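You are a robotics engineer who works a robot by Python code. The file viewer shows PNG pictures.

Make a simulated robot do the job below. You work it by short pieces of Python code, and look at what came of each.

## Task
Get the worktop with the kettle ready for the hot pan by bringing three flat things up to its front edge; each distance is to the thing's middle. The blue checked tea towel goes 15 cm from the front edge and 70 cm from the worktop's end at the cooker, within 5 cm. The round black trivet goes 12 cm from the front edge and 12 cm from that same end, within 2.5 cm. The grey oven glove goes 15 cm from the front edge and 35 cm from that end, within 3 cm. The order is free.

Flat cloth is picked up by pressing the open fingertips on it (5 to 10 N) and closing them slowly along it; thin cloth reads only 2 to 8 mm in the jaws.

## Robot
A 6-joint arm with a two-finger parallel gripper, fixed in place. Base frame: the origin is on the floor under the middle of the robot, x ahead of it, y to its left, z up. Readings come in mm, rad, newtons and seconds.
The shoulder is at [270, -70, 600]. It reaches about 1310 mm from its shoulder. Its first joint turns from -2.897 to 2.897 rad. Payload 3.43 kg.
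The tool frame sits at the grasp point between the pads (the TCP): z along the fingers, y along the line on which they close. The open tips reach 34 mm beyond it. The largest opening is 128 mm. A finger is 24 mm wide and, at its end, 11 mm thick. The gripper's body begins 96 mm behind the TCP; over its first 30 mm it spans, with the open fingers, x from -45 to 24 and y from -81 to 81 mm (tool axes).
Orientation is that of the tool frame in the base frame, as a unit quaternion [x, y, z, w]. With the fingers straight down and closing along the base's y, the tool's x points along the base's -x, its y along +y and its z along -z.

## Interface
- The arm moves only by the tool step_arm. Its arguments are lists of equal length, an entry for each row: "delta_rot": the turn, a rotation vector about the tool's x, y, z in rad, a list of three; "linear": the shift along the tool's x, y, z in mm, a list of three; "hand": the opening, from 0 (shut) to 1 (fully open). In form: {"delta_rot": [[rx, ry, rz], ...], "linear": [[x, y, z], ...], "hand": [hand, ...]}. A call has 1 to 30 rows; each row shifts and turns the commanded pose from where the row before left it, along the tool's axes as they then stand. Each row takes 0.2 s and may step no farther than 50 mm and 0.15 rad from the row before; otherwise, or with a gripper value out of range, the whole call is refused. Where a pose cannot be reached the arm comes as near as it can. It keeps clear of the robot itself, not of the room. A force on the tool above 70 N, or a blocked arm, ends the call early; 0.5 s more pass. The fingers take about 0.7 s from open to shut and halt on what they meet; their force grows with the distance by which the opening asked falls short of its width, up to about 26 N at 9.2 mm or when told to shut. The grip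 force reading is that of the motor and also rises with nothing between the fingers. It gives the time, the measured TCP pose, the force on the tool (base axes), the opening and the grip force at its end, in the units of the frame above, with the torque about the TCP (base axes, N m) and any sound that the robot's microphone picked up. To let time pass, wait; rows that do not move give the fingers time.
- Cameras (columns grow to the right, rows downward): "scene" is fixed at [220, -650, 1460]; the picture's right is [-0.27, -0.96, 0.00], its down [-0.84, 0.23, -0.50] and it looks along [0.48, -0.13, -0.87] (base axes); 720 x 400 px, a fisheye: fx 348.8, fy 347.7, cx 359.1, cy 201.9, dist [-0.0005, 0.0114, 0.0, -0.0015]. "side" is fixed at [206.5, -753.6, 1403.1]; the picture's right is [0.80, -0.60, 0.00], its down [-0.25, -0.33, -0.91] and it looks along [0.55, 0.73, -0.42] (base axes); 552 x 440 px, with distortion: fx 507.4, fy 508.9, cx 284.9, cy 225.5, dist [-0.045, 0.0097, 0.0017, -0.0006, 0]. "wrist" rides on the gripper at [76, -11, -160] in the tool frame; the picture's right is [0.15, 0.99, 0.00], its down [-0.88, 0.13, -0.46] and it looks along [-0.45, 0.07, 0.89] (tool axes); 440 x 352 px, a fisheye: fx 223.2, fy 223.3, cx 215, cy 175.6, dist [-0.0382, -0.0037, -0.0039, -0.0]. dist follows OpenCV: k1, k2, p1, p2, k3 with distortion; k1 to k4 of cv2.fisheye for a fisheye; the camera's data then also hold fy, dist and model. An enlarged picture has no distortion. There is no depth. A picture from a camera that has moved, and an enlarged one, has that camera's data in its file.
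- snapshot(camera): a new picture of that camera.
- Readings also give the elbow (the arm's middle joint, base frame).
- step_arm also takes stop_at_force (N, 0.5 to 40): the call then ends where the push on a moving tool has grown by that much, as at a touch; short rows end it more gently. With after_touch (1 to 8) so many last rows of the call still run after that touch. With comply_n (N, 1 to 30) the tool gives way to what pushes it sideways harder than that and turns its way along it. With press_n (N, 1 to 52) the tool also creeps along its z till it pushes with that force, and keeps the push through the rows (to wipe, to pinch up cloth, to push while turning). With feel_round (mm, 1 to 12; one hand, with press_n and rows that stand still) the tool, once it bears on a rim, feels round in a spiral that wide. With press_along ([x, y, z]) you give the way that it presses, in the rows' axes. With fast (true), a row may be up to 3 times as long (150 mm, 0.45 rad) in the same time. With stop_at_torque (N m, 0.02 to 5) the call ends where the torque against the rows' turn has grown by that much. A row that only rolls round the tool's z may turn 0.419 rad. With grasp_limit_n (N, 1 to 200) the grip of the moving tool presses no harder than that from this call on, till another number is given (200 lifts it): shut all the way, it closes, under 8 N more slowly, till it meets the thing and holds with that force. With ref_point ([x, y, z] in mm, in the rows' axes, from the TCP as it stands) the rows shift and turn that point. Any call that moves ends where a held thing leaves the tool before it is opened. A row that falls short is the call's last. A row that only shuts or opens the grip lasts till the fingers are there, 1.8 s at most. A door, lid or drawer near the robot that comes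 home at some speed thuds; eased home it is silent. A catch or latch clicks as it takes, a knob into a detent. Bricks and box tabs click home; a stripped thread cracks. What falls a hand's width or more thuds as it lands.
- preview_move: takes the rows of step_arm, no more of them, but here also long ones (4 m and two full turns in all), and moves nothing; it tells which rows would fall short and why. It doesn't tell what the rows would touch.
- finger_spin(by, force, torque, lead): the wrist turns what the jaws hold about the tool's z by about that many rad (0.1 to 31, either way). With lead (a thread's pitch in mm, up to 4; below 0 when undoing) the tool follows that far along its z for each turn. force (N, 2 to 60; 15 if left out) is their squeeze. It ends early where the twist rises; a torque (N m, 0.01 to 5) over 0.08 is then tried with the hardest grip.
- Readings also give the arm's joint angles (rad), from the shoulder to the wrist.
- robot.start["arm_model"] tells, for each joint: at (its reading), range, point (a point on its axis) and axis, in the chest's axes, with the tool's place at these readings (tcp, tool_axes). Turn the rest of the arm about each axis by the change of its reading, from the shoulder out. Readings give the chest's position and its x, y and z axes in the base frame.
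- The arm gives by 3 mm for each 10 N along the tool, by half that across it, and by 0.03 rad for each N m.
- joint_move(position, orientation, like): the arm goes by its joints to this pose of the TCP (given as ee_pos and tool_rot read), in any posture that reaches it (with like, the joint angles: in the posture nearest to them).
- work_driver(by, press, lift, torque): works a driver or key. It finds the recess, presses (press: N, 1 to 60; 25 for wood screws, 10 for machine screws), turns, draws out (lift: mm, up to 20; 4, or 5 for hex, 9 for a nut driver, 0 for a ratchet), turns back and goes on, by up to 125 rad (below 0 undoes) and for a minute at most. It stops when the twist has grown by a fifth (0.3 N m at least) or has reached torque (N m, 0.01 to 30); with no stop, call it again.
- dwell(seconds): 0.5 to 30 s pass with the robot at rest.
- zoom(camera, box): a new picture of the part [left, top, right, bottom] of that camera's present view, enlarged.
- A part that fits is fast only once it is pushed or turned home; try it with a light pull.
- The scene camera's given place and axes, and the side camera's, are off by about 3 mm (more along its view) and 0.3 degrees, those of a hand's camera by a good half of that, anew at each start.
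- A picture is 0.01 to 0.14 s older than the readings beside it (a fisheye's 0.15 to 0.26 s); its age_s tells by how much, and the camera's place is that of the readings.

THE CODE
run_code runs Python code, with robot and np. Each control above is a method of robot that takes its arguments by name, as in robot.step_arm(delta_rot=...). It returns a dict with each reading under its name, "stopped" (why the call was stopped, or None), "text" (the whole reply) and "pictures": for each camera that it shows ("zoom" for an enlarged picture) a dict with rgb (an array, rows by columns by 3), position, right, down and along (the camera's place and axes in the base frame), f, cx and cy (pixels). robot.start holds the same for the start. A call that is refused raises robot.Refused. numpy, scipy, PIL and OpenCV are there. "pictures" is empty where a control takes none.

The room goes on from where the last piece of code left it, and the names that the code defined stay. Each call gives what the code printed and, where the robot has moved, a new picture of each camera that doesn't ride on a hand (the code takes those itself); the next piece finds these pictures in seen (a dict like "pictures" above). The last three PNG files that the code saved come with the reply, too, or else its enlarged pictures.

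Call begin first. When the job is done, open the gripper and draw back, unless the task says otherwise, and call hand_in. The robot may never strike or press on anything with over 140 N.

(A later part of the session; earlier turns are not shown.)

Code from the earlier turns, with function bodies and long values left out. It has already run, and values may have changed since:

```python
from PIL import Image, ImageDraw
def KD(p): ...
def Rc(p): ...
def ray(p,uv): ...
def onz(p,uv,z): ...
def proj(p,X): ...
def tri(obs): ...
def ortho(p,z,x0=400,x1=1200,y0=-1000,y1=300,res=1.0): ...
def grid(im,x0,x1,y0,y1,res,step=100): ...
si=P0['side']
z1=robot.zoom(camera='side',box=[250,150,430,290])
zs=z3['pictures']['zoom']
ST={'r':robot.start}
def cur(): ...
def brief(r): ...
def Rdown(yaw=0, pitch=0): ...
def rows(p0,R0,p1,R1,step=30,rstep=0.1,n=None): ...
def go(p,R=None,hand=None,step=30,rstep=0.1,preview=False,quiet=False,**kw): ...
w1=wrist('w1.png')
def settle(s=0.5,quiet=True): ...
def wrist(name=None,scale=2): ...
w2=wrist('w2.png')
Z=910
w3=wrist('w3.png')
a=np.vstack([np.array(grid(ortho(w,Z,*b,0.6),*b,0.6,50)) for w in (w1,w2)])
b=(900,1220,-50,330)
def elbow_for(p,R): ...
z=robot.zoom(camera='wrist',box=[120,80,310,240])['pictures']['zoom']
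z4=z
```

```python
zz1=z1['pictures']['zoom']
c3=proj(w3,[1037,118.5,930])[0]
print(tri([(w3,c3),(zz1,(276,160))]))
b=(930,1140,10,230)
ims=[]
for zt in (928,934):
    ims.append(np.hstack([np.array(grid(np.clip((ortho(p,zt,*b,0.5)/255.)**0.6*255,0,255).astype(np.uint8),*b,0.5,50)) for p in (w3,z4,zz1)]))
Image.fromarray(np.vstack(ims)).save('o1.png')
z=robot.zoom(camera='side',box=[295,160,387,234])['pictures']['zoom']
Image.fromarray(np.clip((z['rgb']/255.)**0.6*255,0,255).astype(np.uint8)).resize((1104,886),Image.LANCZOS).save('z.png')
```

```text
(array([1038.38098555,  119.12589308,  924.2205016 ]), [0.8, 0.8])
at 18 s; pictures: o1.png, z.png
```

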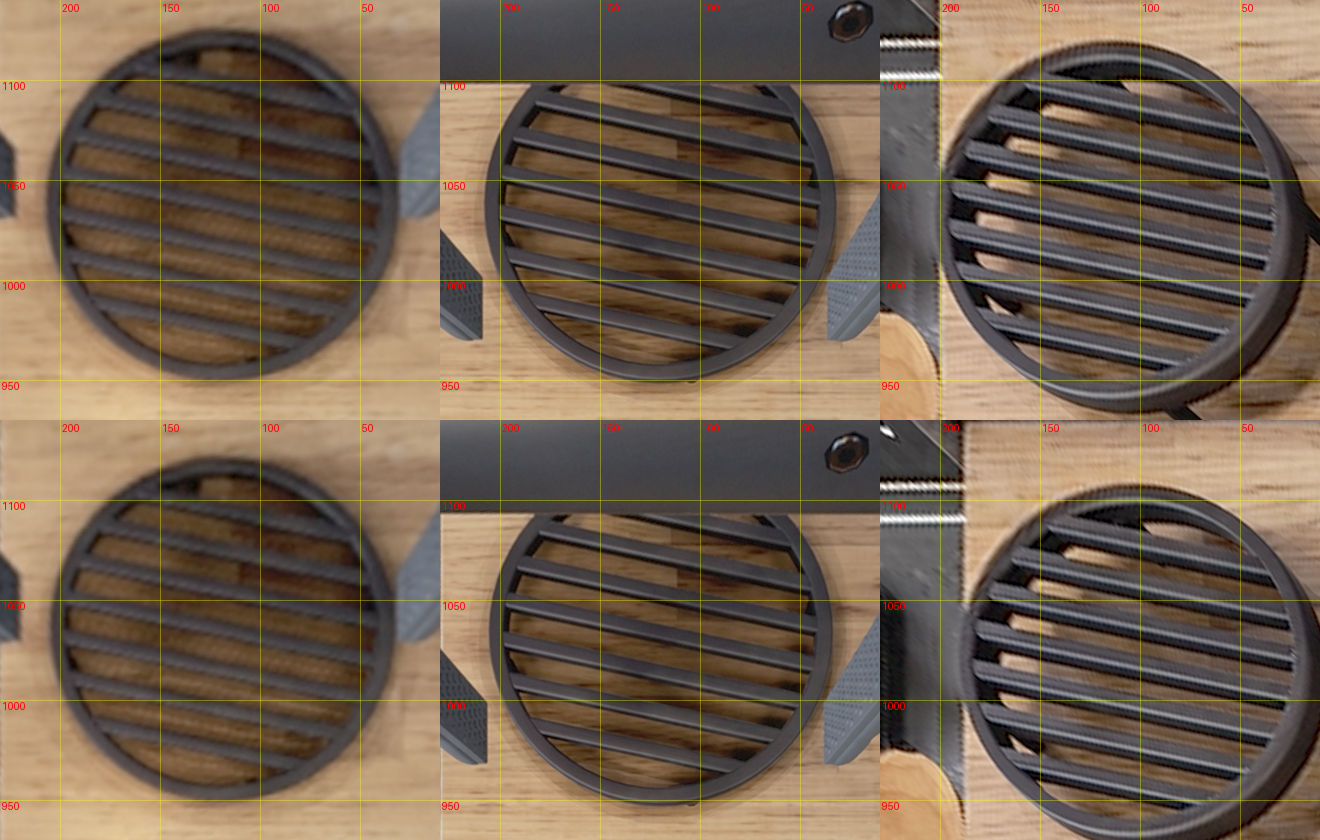

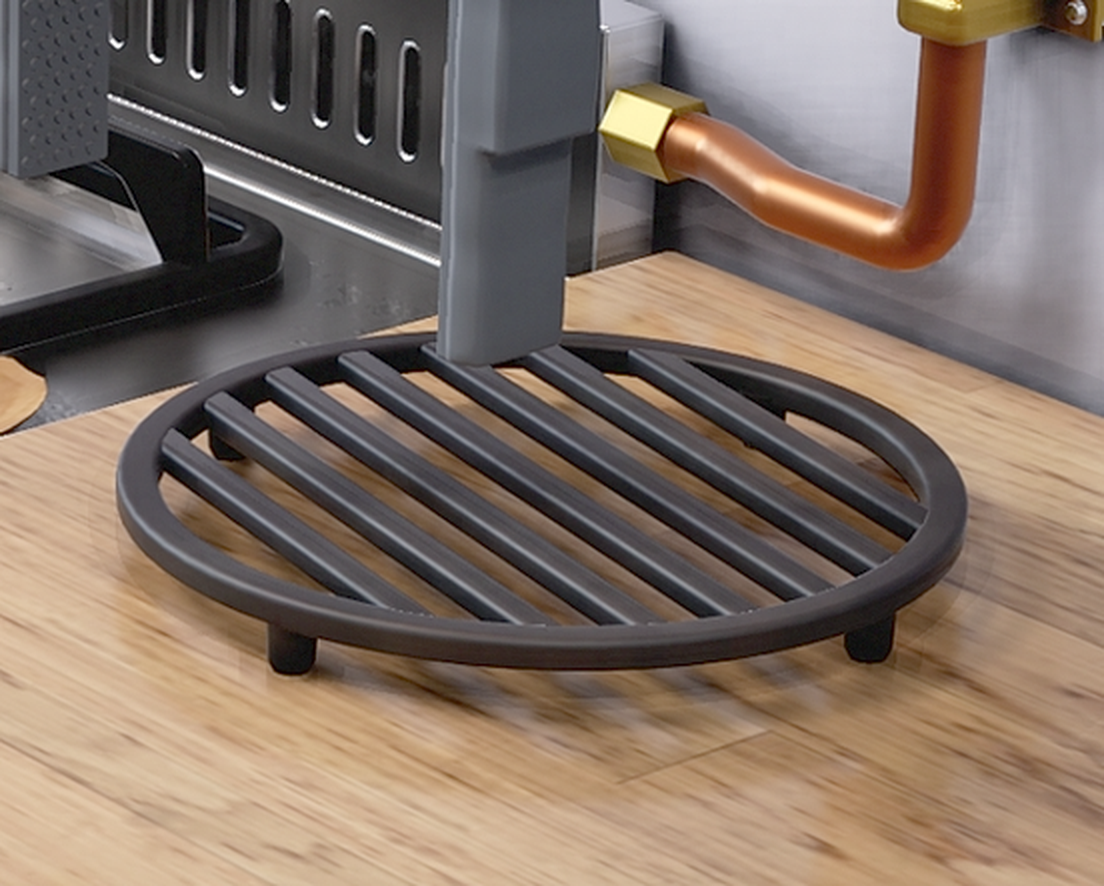

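```python
ang=np.radians(168.2);u=np.array([np.cos(ang),np.sin(ang),0])
C=np.array([1037,119,0.])
G=C+u*85.5
RT=Rdown(78.2)
go([G[0],G[1],1020],RT,hand=18/128);settle()
go([G[0],G[1],978],RT,step=15);settle()
go([G[0],G[1],978],RT);settle(quiet=False)
w5=wrist('w5.png')
z5=robot.zoom(camera='wrist',box=[140,80,300,208])['pictures']['zoom']
b=(920,1060,60,210)
I=grid(np.clip((ortho(z5,929,*b,0.2)/255.)**0.6*255,0,255).astype(np.uint8),*b,0.2,20)
def drawfingers(I,b,res,gap,pose=None):
    p,R=cur() if pose is None else pose;d=ImageDraw.Draw(I)
    for s in (1,-1):
        q=[p+R.apply([x,s*y,34]) for x,y in ((-12,gap/2),(12,gap/2),(12,gap/2+11),(-12,gap/2+11),(-12,gap/2))]
        d.line([((b[3]-k[1])/res,(b[1]-k[0])/res) for k in q],fill=(0,255,0))
drawfingers(I,b,0.2,ST['r']['finger_gap']);I.save('o1.png')
z=robot.zoom(camera='side',box=[275,160,367,234])['pictures']['zoom']
Image.fromarray(z['rgb']).save('z.png')
```

```text
{'t': 21.3, 'ee_pos': [953.8, 136.9, 1021.9], 'tool_rot': [-0.629, 0.777, 0.002, -0.001], 'contact_force': [0.0, 0.3, 0.3], 'wrist_torque': [0.01, 0.03, 0.01], 'finger_gap': 17.9, 'gripper_force': 0.0, 'elbow': [508.8, 5.0, 1118.0], 'stopped': None}
{'t': 22.7, 'ee_pos': [951.7, 139.3, 976.8], 'tool_rot': [-0.633, 0.775, -0.001, -0.001], 'contact_force': [-0.1, 0.8, 0.3], 'wrist_torque': [0.0, 0.0, 0.0], 'finger_gap': 17.9, 'gripper_force': 0.0, 'elbow': [493.6, -0.8, 1125.8], 'stopped': None}
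{'t': 23.8, 'ee_pos': [954.2, 136.4, 978.0], 'tool_rot': [-0.629, 0.778, 0.002, 0.003], 'contact_force': [1.2, 0.3, 0.3], 'wrist_torque': [0.0, -0.01, 0.0], 'finger_gap': 17.9, 'gripper_force': 0.1, 'elbow': [495.0, -2.6, 1125.6], 'stopped': None}
{'t': 24.3, 'ee_pos': [954.2, 136.5, 977.9], 'tool_rot': [-0.629, 0.778, 0.002, 0.003], 'contact_force': [-0.2, -0.6, 0.1], 'wrist_torque': [0.0, -0.01, -0.01], 'finger_gap': 17.9, 'gripper_force': 0.1, 'elbow': [495.0, -2.6, 1125.6], 'stopped': None}
at 25 s; pictures: scene, side, w5.png, o1.png, z.png
```

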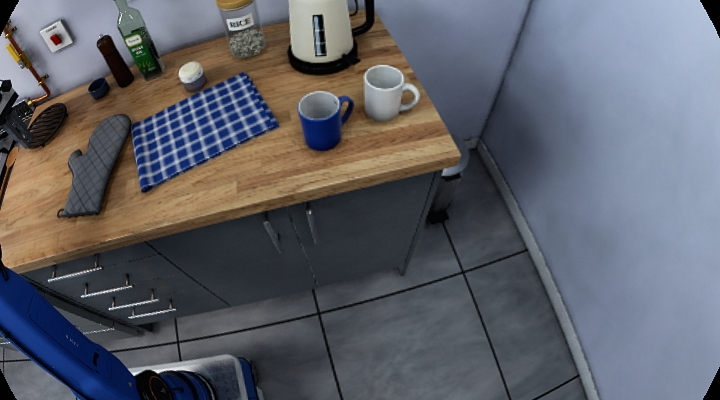

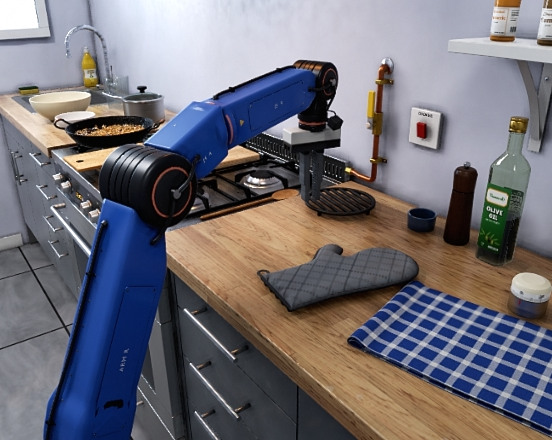

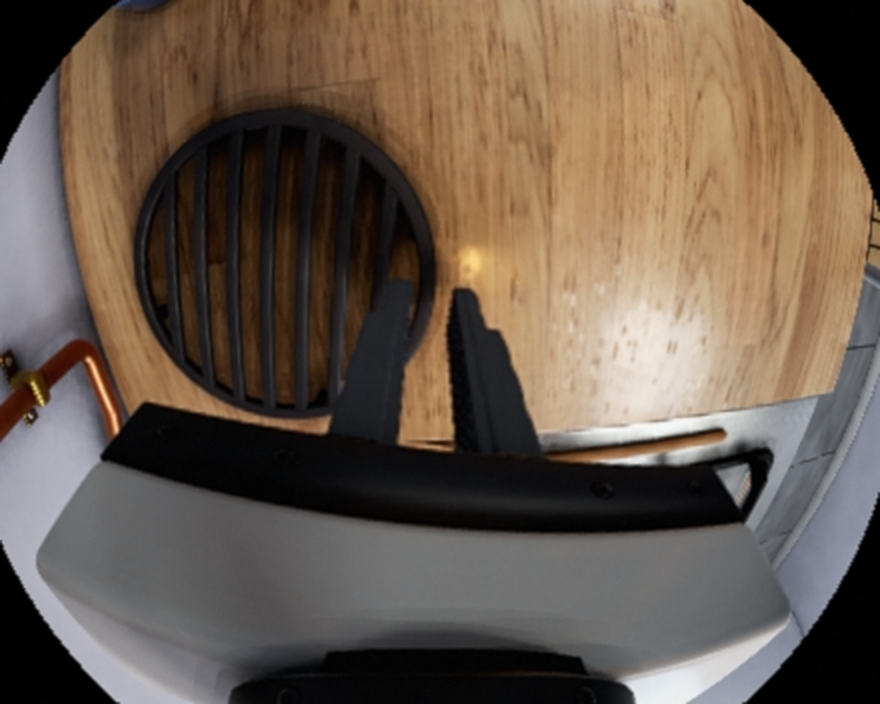

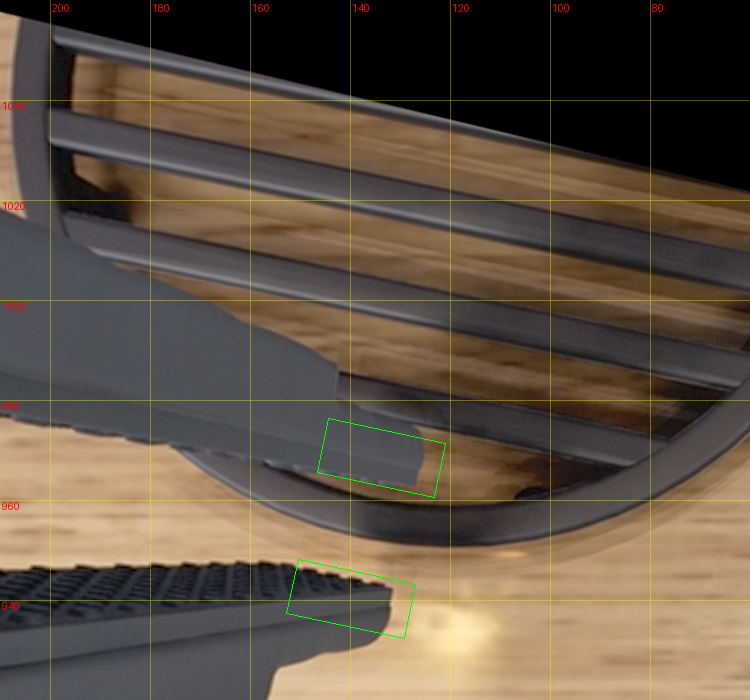

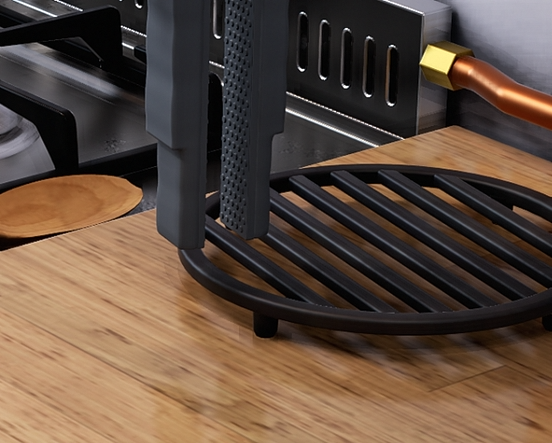

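```python
r=go([953.9,136.5,950],RT,step=2,stop_at_force=4);settle(quiet=False)
z=robot.zoom(camera='side',box=[285,160,377,234])['pictures']['zoom']
z=robot.zoom(camera='wrist',box=[160,100,270,188])['pictures']['zoom']
```

```text
{'t': 27.4, 'ee_pos': [954.3, 135.5, 962.8], 'tool_rot': [-0.629, 0.778, -0.004, 0.001], 'contact_force': [0.9, -0.7, 0.4], 'wrist_torque': [0.03, -0.01, 0.01], 'finger_gap': 17.9, 'gripper_force': 0.5, 'elbow': [489.4, -5.9, 1127.7], 'stopped': "stopped in row 11: the force on the tool changed by as much as was asked; the commanded pose now lies on the row's line, as far along as the tool got"}
{'t': 27.9, 'ee_pos': [954.3, 135.6, 962.8], 'tool_rot': [-0.629, 0.778, -0.004, 0.001], 'contact_force': [0.2, -0.6, 0.0], 'wrist_torque': [-0.02, 0.02, -0.02], 'finger_gap': 17.9, 'gripper_force': 0.1, 'elbow': [489.0, -6.0, 1125.4], 'stopped': None}
at 28 s; pictures: scene, side, 047_zoom.png, 048_zoom.png
```

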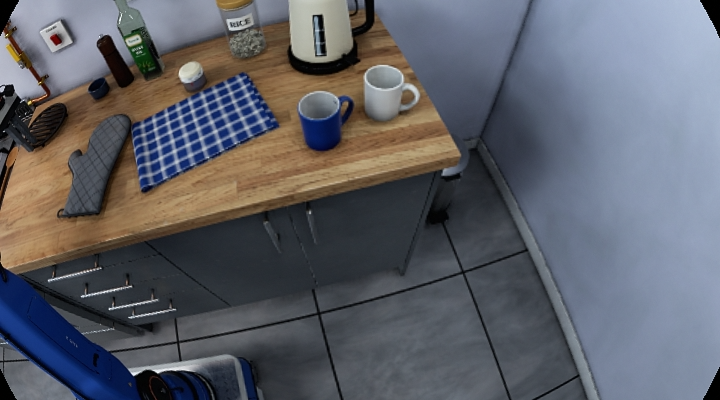

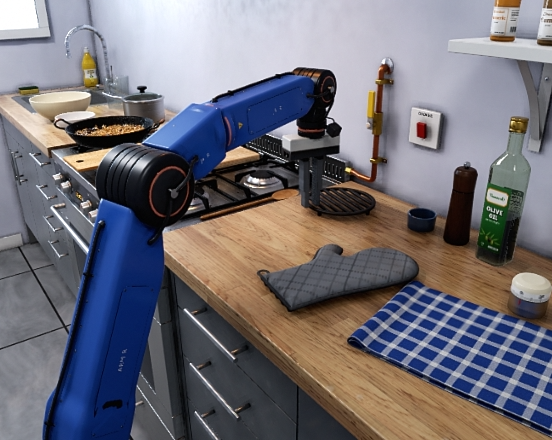

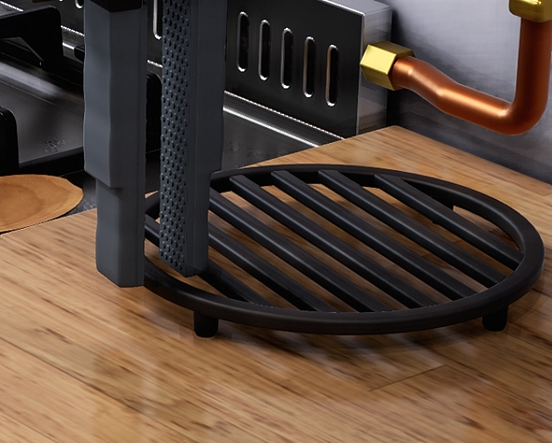

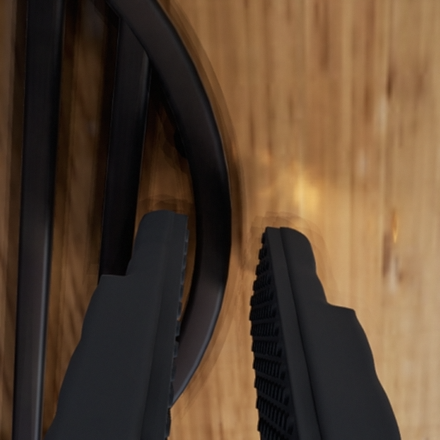

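```python
z6=z['pictures']['zoom'] if 'pictures' in z else z
b=(925,1005,95,180)
I=grid(np.clip((ortho(z6,929,*b,0.1)/255.)**0.5*255,0,255).astype(np.uint8),*b,0.1,10)
drawfingers(I,b,0.1,17.9)
d=ImageDraw.Draw(I)
for rr in (79.5,87):
    t=np.linspace(0,2*np.pi,400);d.line([((b[3]-(119+rr*np.sin(k)))/0.1,(b[1]-(1037.8+rr*np.cos(k)))/0.1) for k in t],fill=(255,0,255))
I.save('o1.png')
```

```text
at 28 s; pictures: o1.png
```

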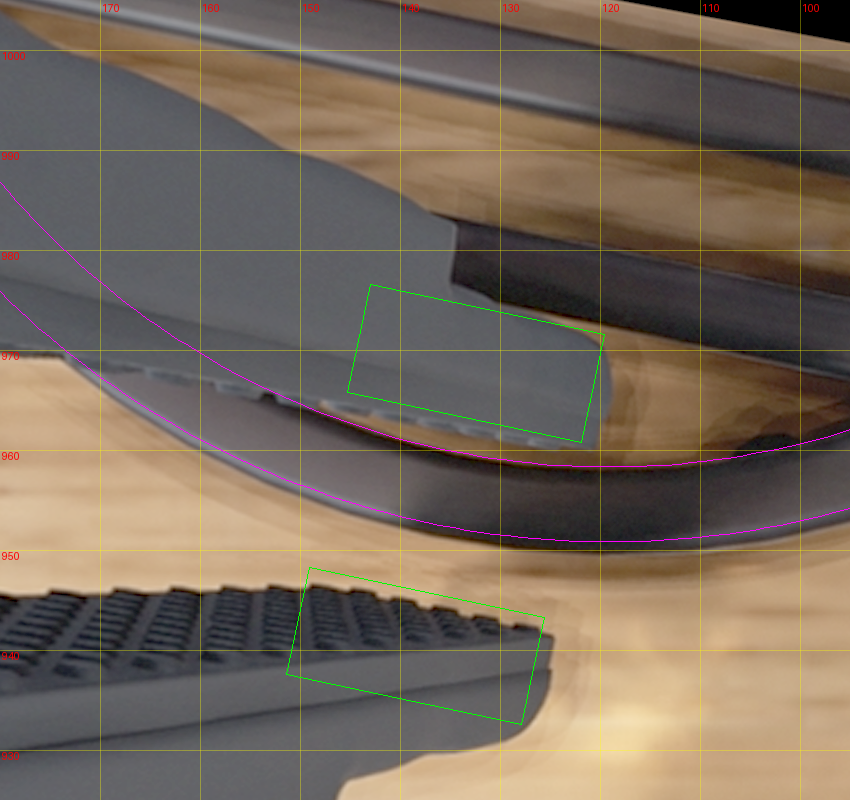

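```python
go([953.2,136.0,968],RT);settle(quiet=False)
go([953.2,136.0,967],RT);settle(quiet=False)
r=go([953.2,136.0,950],RT,step=1,stop_at_force=4);settle(quiet=False)
z6=robot.zoom(camera='wrist',box=[160,100,270,188])['pictures']['zoom']
I=grid(np.clip((ortho(z6,929,*b,0.1)/255.)**0.5*255,0,255).astype(np.uint8),*b,0.1,10)
drawfingers(I,b,0.1,17.9);I.save('o1.png')
```

```text
{'t': 28.5, 'ee_pos': [953.3, 136.3, 965.8], 'tool_rot': [-0.631, 0.776, 0.0, -0.002], 'contact_force': [-0.4, -0.1, 0.4], 'wrist_torque': [-0.01, -0.03, -0.02], 'finger_gap': 17.9, 'gripper_force': 0.0, 'elbow': [491.5, -2.1, 1126.3], 'stopped': None}
{'t': 29.0, 'ee_pos': [953.5, 136.4, 965.7], 'tool_rot': [-0.631, 0.776, 0.001, -0.001], 'contact_force': [0.7, 0.0, 0.0], 'wrist_torque': [0.04, 0.02, 0.04], 'finger_gap': 17.9, 'gripper_force': 0.0, 'elbow': [491.5, -2.1, 1126.3], 'stopped': None}
{'t': 29.6, 'ee_pos': [952.7, 135.8, 967.5], 'tool_rot': [-0.631, 0.776, 0.001, -0.001], 'contact_force': [0.0, -0.3, -0.4], 'wrist_torque': [0.02, 0.0, 0.02], 'finger_gap': 17.9, 'gripper_force': 0.1, 'elbow': [491.7, -0.0, 1125.8], 'stopped': None}
{'t': 30.1, 'ee_pos': [952.8, 135.8, 967.4], 'tool_rot': [-0.631, 0.776, 0.001, -0.001], 'contact_force': [0.4, -0.2, -0.5], 'wrist_torque': [0.02, -0.01, -0.01], 'finger_gap': 17.9, 'gripper_force': 0.0, 'elbow': [488.8, -1.5, 1124.7], 'stopped': None}
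{'t': 32.5, 'ee_pos': [951.9, 134.6, 963.0], 'tool_rot': [-0.631, 0.776, 0.0, -0.001], 'contact_force': [0.9, 0.3, 0.7], 'wrist_torque': [0.01, -0.03, 0.01], 'finger_gap': 17.9, 'gripper_force': 0.3, 'elbow': [488.9, -4.9, 1126.2], 'stopped': "stopped in row 9: the force on the tool changed by as much as was asked; the commanded pose now lies on the row's line, as far along as the tool got"}
{'t': 33.0, 'ee_pos': [951.9, 134.6, 963.0], 'tool_rot': [-0.631, 0.776, 0.001, -0.001], 'contact_force': [0.3, -0.8, -0.2], 'wrist_torque': [-0.01, 0.01, -0.03], 'finger_gap': 17.9, 'gripper_force': 0.2, 'elbow': [489.2, -1.7, 1125.5], 'stopped': None}
at 33 s; pictures: scene, side, o1.png
```

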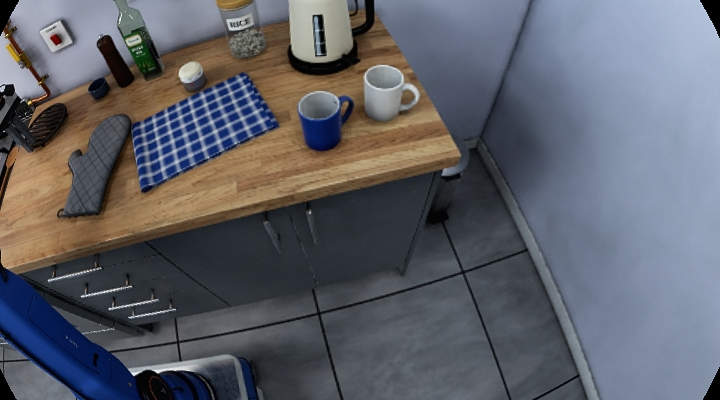

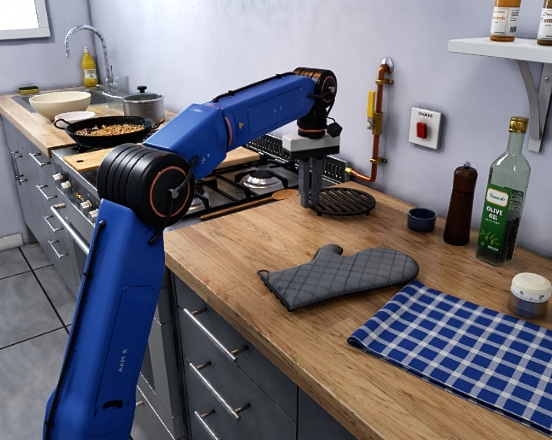

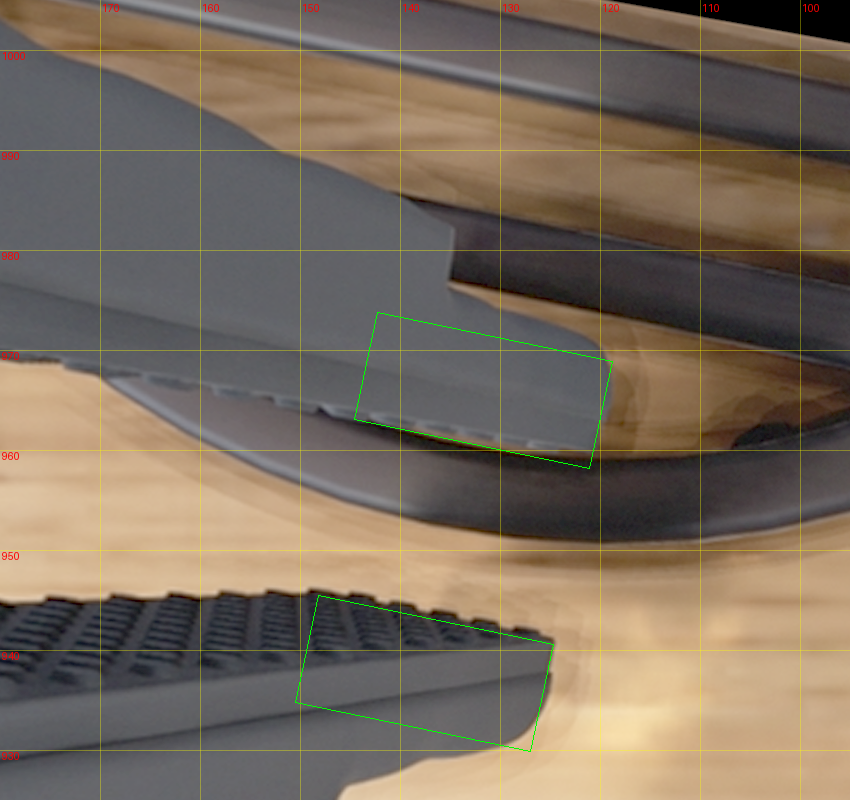

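```python
go([952,135,1015],RT,step=20);settle()
RP=Rdown(0,25)
for p in ([1120,119,1000],[1120,119,951],[770,121,951]): print(elbow_for(p,RP))
go([980,119,1010],RP,hand=110/128);settle(quiet=False)
go([1120,119,1000],RP,preview=True)
go([1120,119,1000],RP,step=15);settle(quiet=False);print(ST['r']['joint angles'])
w7=wrist('w7.png')
z=robot.zoom(camera='side',box=[280,90,440,230])['pictures']['zoom'];Image.fromarray(z['rgb']).save('z.png')
```

```text
{'t': 33.9, 'ee_pos': [953.5, 134.4, 1014.5], 'tool_rot': [-0.631, 0.776, 0.0, -0.001], 'contact_force': [0.4, -0.2, -0.7], 'wrist_torque': [-0.01, -0.01, 0.0], 'finger_gap': 17.9, 'gripper_force': 0.0, 'elbow': [503.8, 0.9, 1118.5], 'stopped': None}
(array([ 558.,    3., 1092.]), 110)
(array([ 546.,    0., 1100.]), 121)
(array([ 223.,  -93., 1173.]), 333)
{'t': 37.9, 'ee_pos': [979.1, 119.3, 1010.1], 'tool_rot': [0.0, 0.976, 0.002, 0.218], 'contact_force': [0.0, 0.0, 0.1], 'wrist_torque': [0.01, -0.02, 0.01], 'finger_gap': 109.9, 'gripper_force': 0.1, 'elbow': [410.8, -26.5, 1157.0], 'stopped': None}
{'t': 38.4, 'ee_pos': [979.1, 119.5, 1010.1], 'tool_rot': [-0.002, 0.976, 0.003, 0.218], 'contact_force': [-0.5, -0.3, -0.7], 'wrist_torque': [0.03, -0.02, 0.0], 'finger_gap': 109.9, 'gripper_force': 0.1, 'elbow': [410.8, -26.5, 1157.0], 'stopped': None}
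every row is in reach
{'t': 40.9, 'ee_pos': [1119.5, 119.6, 1000.3], 'tool_rot': [0.001, 0.976, -0.003, 0.216], 'contact_force': [-0.4, -0.6, -0.3], 'wrist_torque': [-0.02, 0.0, 0.02], 'finger_gap': 109.9, 'gripper_force': 0.2, 'elbow': [557.1, 6.0, 1090.0], 'stopped': None}
{'t': 41.4, 'ee_pos': [1119.4, 119.7, 1000.2], 'tool_rot': [0.001, 0.976, -0.003, 0.216], 'contact_force': [-0.9, -0.4, 0.0], 'wrist_torque': [0.01, 0.01, 0.02], 'finger_gap': 109.9, 'gripper_force': 0.1, 'elbow': [557.1, 6.0, 1090.0], 'stopped': None}
[-0.253, 0.463, 0.0, 0.916, -0.117, 1.34, 0.257]
at 42 s; pictures: scene, side, w7.png, z.png
```

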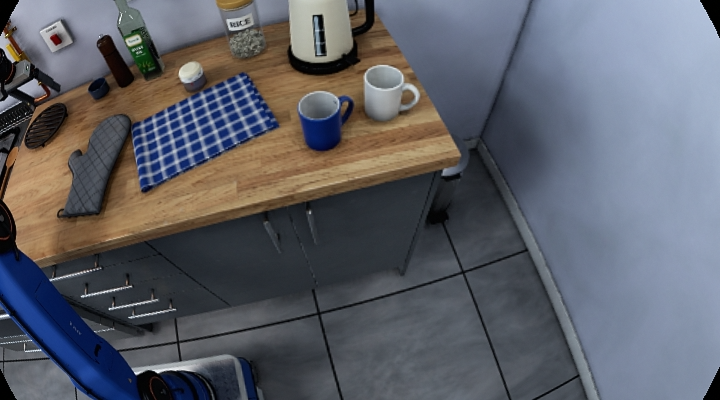

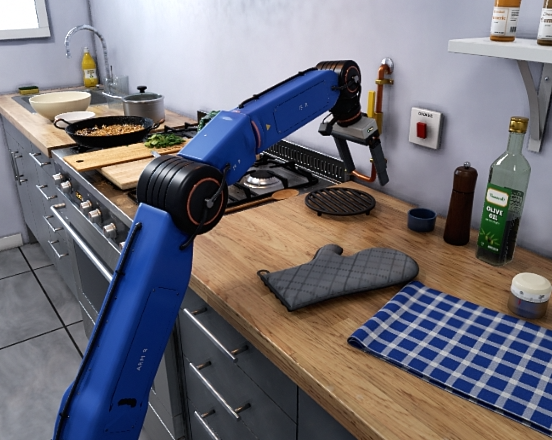

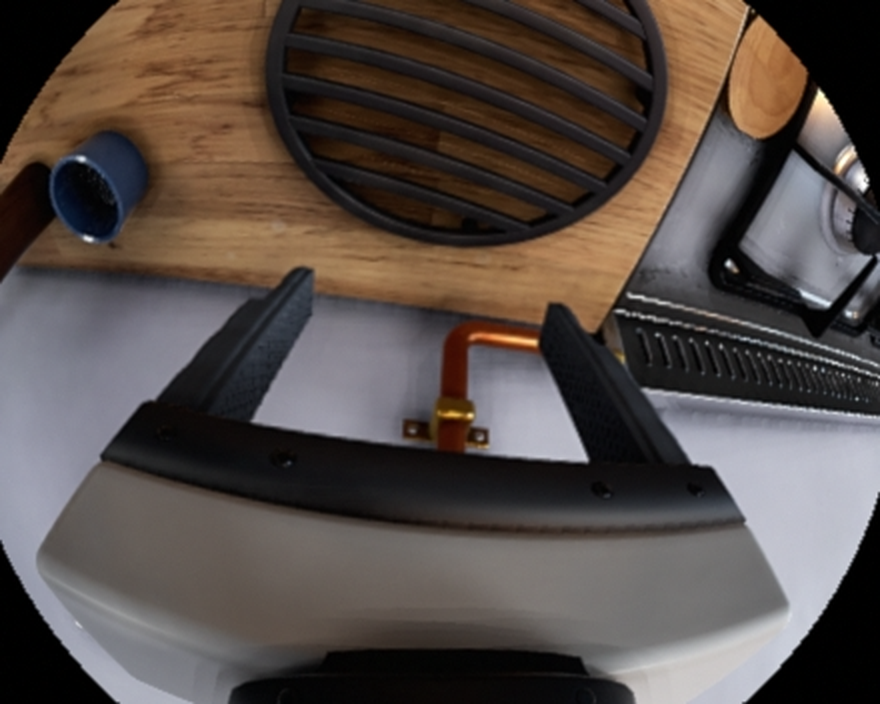

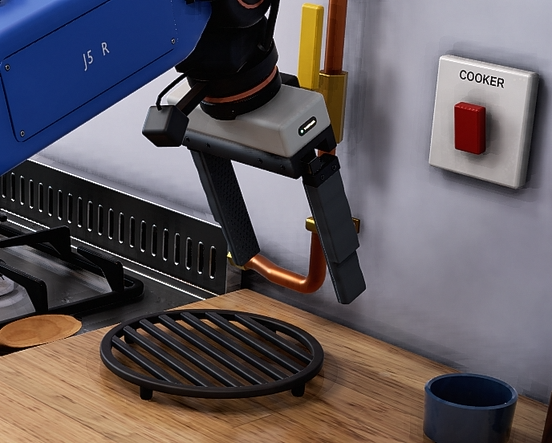

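```python
print('bend',tri([(w7,(462/2,335/2)),(z,(313,282))]))
print('clip',tri([(w7,(455/2,410/2)),(si,(750/2,321/2))]))
print('lever top',tri([(zs,(17,144)),(si,(743/2,184/2))]))
print('lever pivot',tri([(zs,(102,211)),(si,(735/2,251/2))]))
print('wall',onz(w7,[(400/2,302/2)],910))
p,R=cur()
for q in ([-12,66,34],[-45,81,-96],[-45,0,-126]): print(p+R.apply(q))
```

```text
bend (array([1176.54916359,  143.55590723,  944.47758975]), [0.8, 0.8])
clip (array([1177.6745751,  140.8509928,  995.5908408]), [0.5, 0.5])
lever top (array([1207.1154779 ,  198.45991384, 1164.36813701]), [0.6, 0.6])
lever pivot (array([1196.2118487 ,  193.07074066, 1078.18467302]), [0.9, 0.9])
wall [[1193.50365323  104.72855501  910.        ]]
[1144.84007157  185.47684685  974.0808657 ]
[1119.95417206  201.27294229 1105.78194912]
[1107.03250944  120.46334662 1133.41960246]
at 42 s; pictures: none, as the robot has not moved
```

```python
r=go([1117,119,952],RP,step=4,stop_at_force=5);settle(quiet=False)
z=robot.zoom(camera='side',box=[285,140,405,236])['pictures']['zoom'];Image.fromarray(z['rgb']).save('z0.png')
if not r['stopped']:
    r=go([1050,119.5,952],RP,step=4,stop_at_force=15);settle(quiet=False)
    w8=wrist('w8.png')
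    z=robot.zoom(camera='side',box=[255,140,395,252])['pictures']['zoom'];Image.fromarray(z['rgb']).save('z.png')
```

```text
{'t': 44.9, 'ee_pos': [1119.4, 117.8, 951.5], 'tool_rot': [0.002, 0.976, 0.001, 0.217], 'contact_force': [0.6, -1.0, 0.1], 'wrist_torque': [-0.01, -0.01, 0.03], 'finger_gap': 109.9, 'gripper_force': 0.0, 'elbow': [542.9, 1.4, 1100.4], 'stopped': None}
{'t': 45.4, 'ee_pos': [1119.1, 118.0, 951.6], 'tool_rot': [0.002, 0.976, 0.001, 0.217], 'contact_force': [-0.3, 0.0, 0.0], 'wrist_torque': [0.01, 0.01, 0.01], 'finger_gap': 109.9, 'gripper_force': 0.1, 'elbow': [542.9, 1.4, 1100.4], 'stopped': None}
{'t': 49.5, 'ee_pos': [1048.8, 118.5, 951.4], 'tool_rot': [-0.002, 0.976, 0.002, 0.218], 'contact_force': [2.7, -0.2, 2.7], 'wrist_torque': [-0.1, -0.04, 0.08], 'finger_gap': 110.7, 'gripper_force': 0.4, 'elbow': [471.6, -13.5, 1134.5], 'stopped': None}
{'t': 50.0, 'ee_pos': [1048.8, 118.5, 951.3], 'tool_rot': [-0.002, 0.976, 0.002, 0.218], 'contact_force': [2.0, -0.3, 2.1], 'wrist_torque': [-0.01, -0.01, 0.02], 'finger_gap': 110.7, 'gripper_force': 0.3, 'elbow': [471.6, -13.5, 1134.5], 'stopped': None}
at 51 s; pictures: scene, side, z0.png, w8.png, z.png
```

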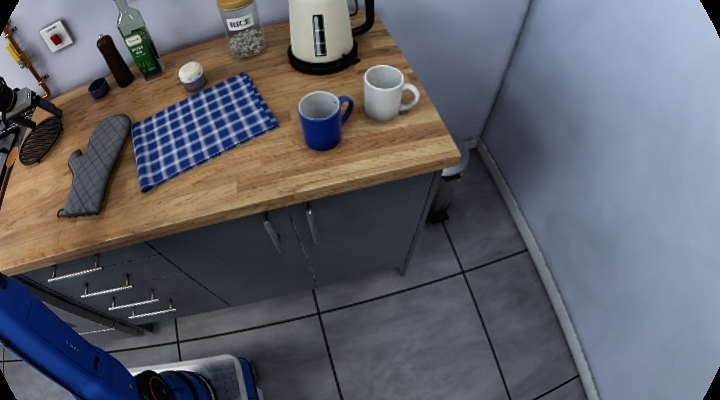

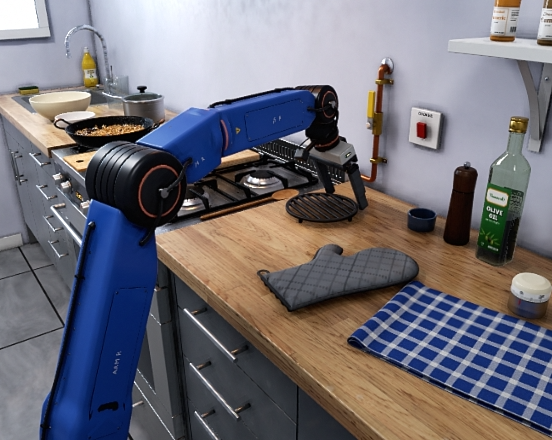

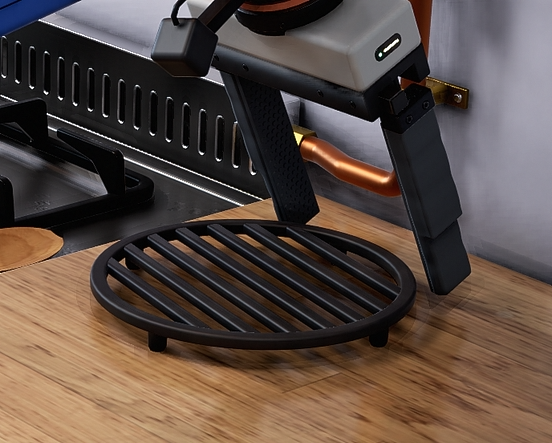

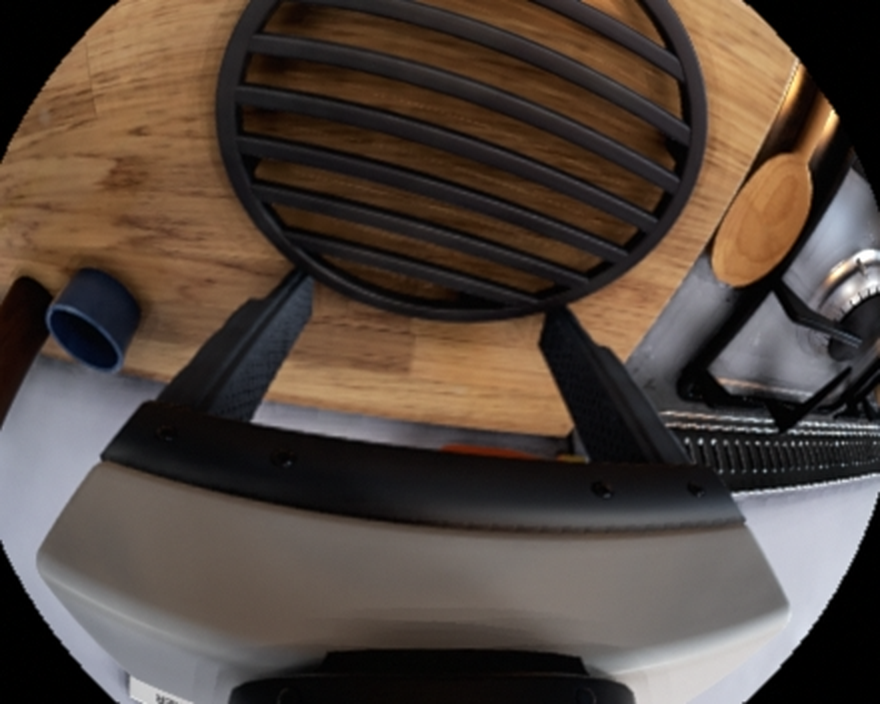

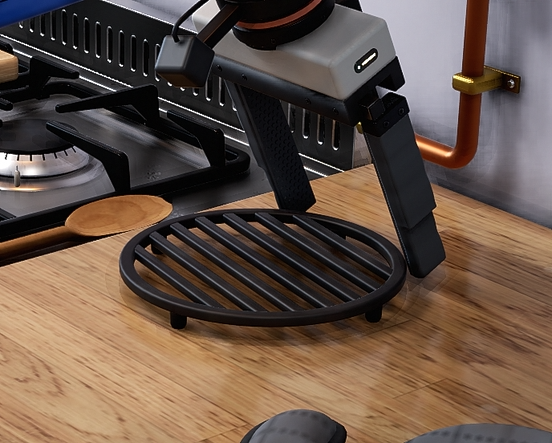

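```python
for x in (960,870,790):
    r=go([x,120.5,951.5],RP,step=5,stop_at_force=15)
    if r['stopped']: break
settle(quiet=False)
w9=wrist('w9.png')
b=(560,860,-20,300)
I=grid(ortho(w9,929,*b,0.4),*b,0.4,50);I.save('o1.png')
```

```text
{'t': 54.6, 'ee_pos': [958.7, 121.9, 951.9], 'tool_rot': [-0.004, 0.976, -0.002, 0.217], 'contact_force': [1.2, -1.2, 0.7], 'wrist_torque': [-0.05, 0.01, 0.0], 'finger_gap': 110.6, 'gripper_force': 0.3, 'elbow': [388.1, -31.8, 1156.3], 'stopped': None}
{'t': 58.6, 'ee_pos': [870.5, 120.6, 953.0], 'tool_rot': [0.002, 0.976, 0.002, 0.219], 'contact_force': [1.0, -0.1, 1.9], 'wrist_torque': [-0.08, -0.03, -0.01], 'finger_gap': 110.6, 'gripper_force': 0.6, 'elbow': [306.9, -58.0, 1171.8], 'stopped': None}
{'t': 62.4, 'ee_pos': [790.5, 120.2, 950.0], 'tool_rot': [0.003, 0.977, -0.002, 0.214], 'contact_force': [2.4, 0.5, 2.0], 'wrist_torque': [0.16, -0.02, -0.11], 'finger_gap': 110.6, 'gripper_force': 0.2, 'elbow': [239.7, -83.9, 1174.0], 'stopped': None}
{'t': 62.9, 'ee_pos': [790.5, 120.2, 949.9], 'tool_rot': [0.003, 0.977, -0.002, 0.214], 'contact_force': [0.3, 0.1, 0.9], 'wrist_torque': [0.0, 0.0, 0.0], 'finger_gap': 110.6, 'gripper_force': 0.5, 'elbow': [239.7, -83.9, 1174.0], 'stopped': None}
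at 63 s; pictures: scene, side, w9.png, o1.png
```

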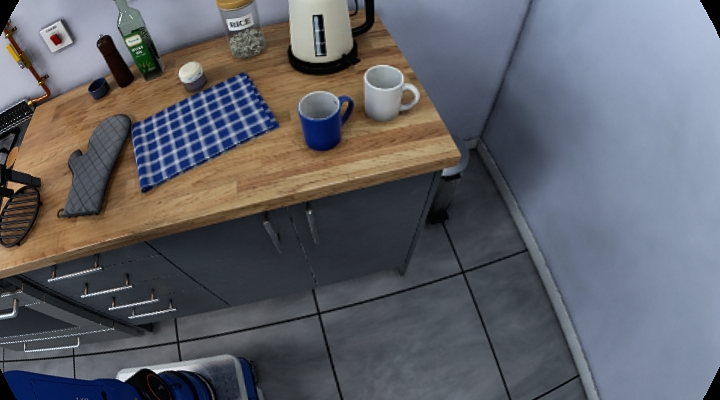

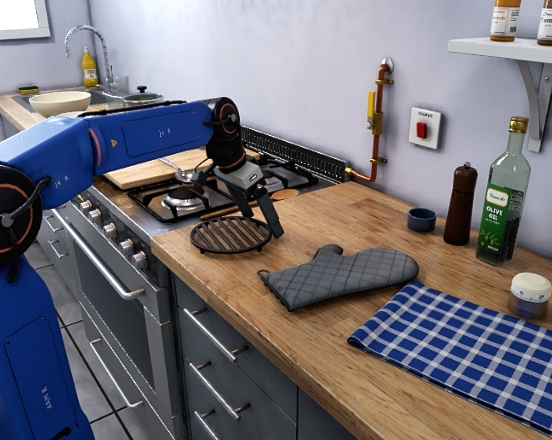

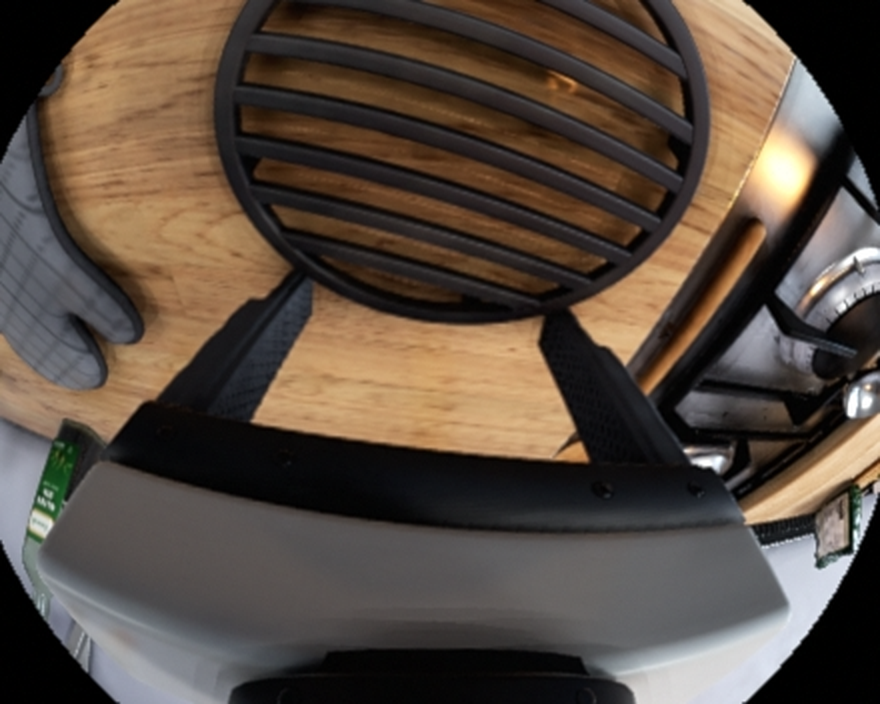

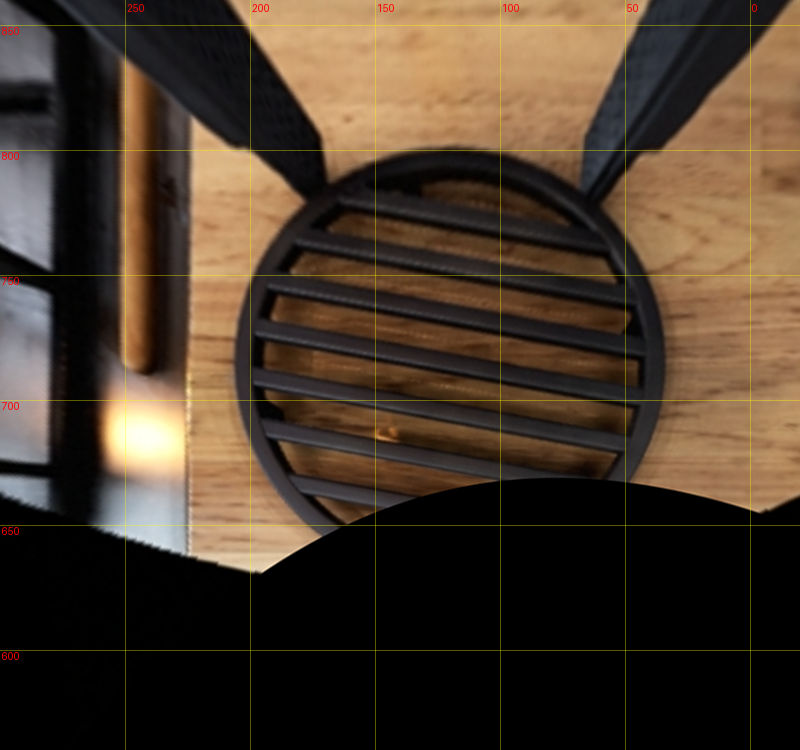

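```python
r=go([774.5,120.8,951],RP,step=3,stop_at_force=15);settle()
go([790,121,953],RP,step=5);settle()
go([785,121,1030],RP,step=20);settle()
go([730,100,1030],Rdown(),hand=1.0);settle(quiet=False)
w10=wrist('w10.png')
b=(540,860,-20,300)
a=np.hstack([np.array(grid(ortho(w10,zz,*b,0.5),*b,0.5,50)) for zz in (910,929)])
Image.fromarray(a).save('o1.png')
go([800,-130,1060],Rdown());settle(quiet=False)
w11=wrist('w11.png')
b=(540,1020,-350,100)
grid(ortho(w11,920,*b,0.5),*b,0.5,50).save('o2.png')
```

```text
{'t': 64.9, 'ee_pos': [774.3, 121.5, 951.2], 'tool_rot': [-0.002, 0.977, 0.0, 0.215], 'contact_force': [2.2, -0.7, 2.9], 'wrist_torque': [-0.03, -0.04, 0.01], 'finger_gap': 110.6, 'gripper_force': 0.5, 'elbow': [227.6, -89.0, 1174.0], 'stopped': None}
{'t': 66.7, 'ee_pos': [788.9, 120.6, 953.8], 'tool_rot': [-0.001, 0.976, 0.004, 0.219], 'contact_force': [0.2, 0.4, -0.1], 'wrist_torque': [-0.01, 0.02, -0.03], 'finger_gap': 110.1, 'gripper_force': 0.1, 'elbow': [238.5, -87.9, 1174.4], 'stopped': None}
{'t': 68.6, 'ee_pos': [786.9, 121.5, 1029.2], 'tool_rot': [0.003, 0.976, -0.002, 0.217], 'contact_force': [-0.4, -0.2, 0.2], 'wrist_torque': [-0.01, 0.0, -0.01], 'finger_gap': 110.1, 'gripper_force': 0.0, 'elbow': [242.4, -83.2, 1172.6], 'stopped': None}
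{'t': 70.5, 'ee_pos': [727.2, 99.5, 1031.8], 'tool_rot': [-0.003, 1.0, 0.0, 0.001], 'contact_force': [-0.5, 0.0, -0.2], 'wrist_torque': [-0.01, 0.03, 0.01], 'finger_gap': 128.1, 'gripper_force': 0.1, 'elbow': [279.8, -66.7, 1174.6], 'stopped': None}
{'t': 71.0, 'ee_pos': [727.6, 99.7, 1031.8], 'tool_rot': [-0.003, 1.0, 0.0, -0.003], 'contact_force': [0.6, 1.2, 0.0], 'wrist_torque': [0.02, 0.01, 0.01], 'finger_gap': 128.1, 'gripper_force': 0.0, 'elbow': [280.1, -67.3, 1177.5], 'stopped': None}
{'t': 73.6, 'ee_pos': [798.9, -130.3, 1058.7], 'tool_rot': [0.001, 1.0, 0.001, 0.0], 'contact_force': [0.5, 0.3, -0.2], 'wrist_torque': [-0.02, 0.02, 0.01], 'finger_gap': 128.1, 'gripper_force': 0.1, 'elbow': [330.6, -74.9, 1169.2], 'stopped': None}
{'t': 74.1, 'ee_pos': [799.0, -130.2, 1058.4], 'tool_rot': [0.001, 1.0, -0.002, 0.001], 'contact_force': [-0.2, 0.0, -0.1], 'wrist_torque': [0.0, 0.04, 0.01], 'finger_gap': 128.1, 'gripper_force': 0.0, 'elbow': [330.6, -74.9, 1169.2], 'stopped': None}
at 75 s; pictures: scene, side, o1.png, w11.png, o2.png
```

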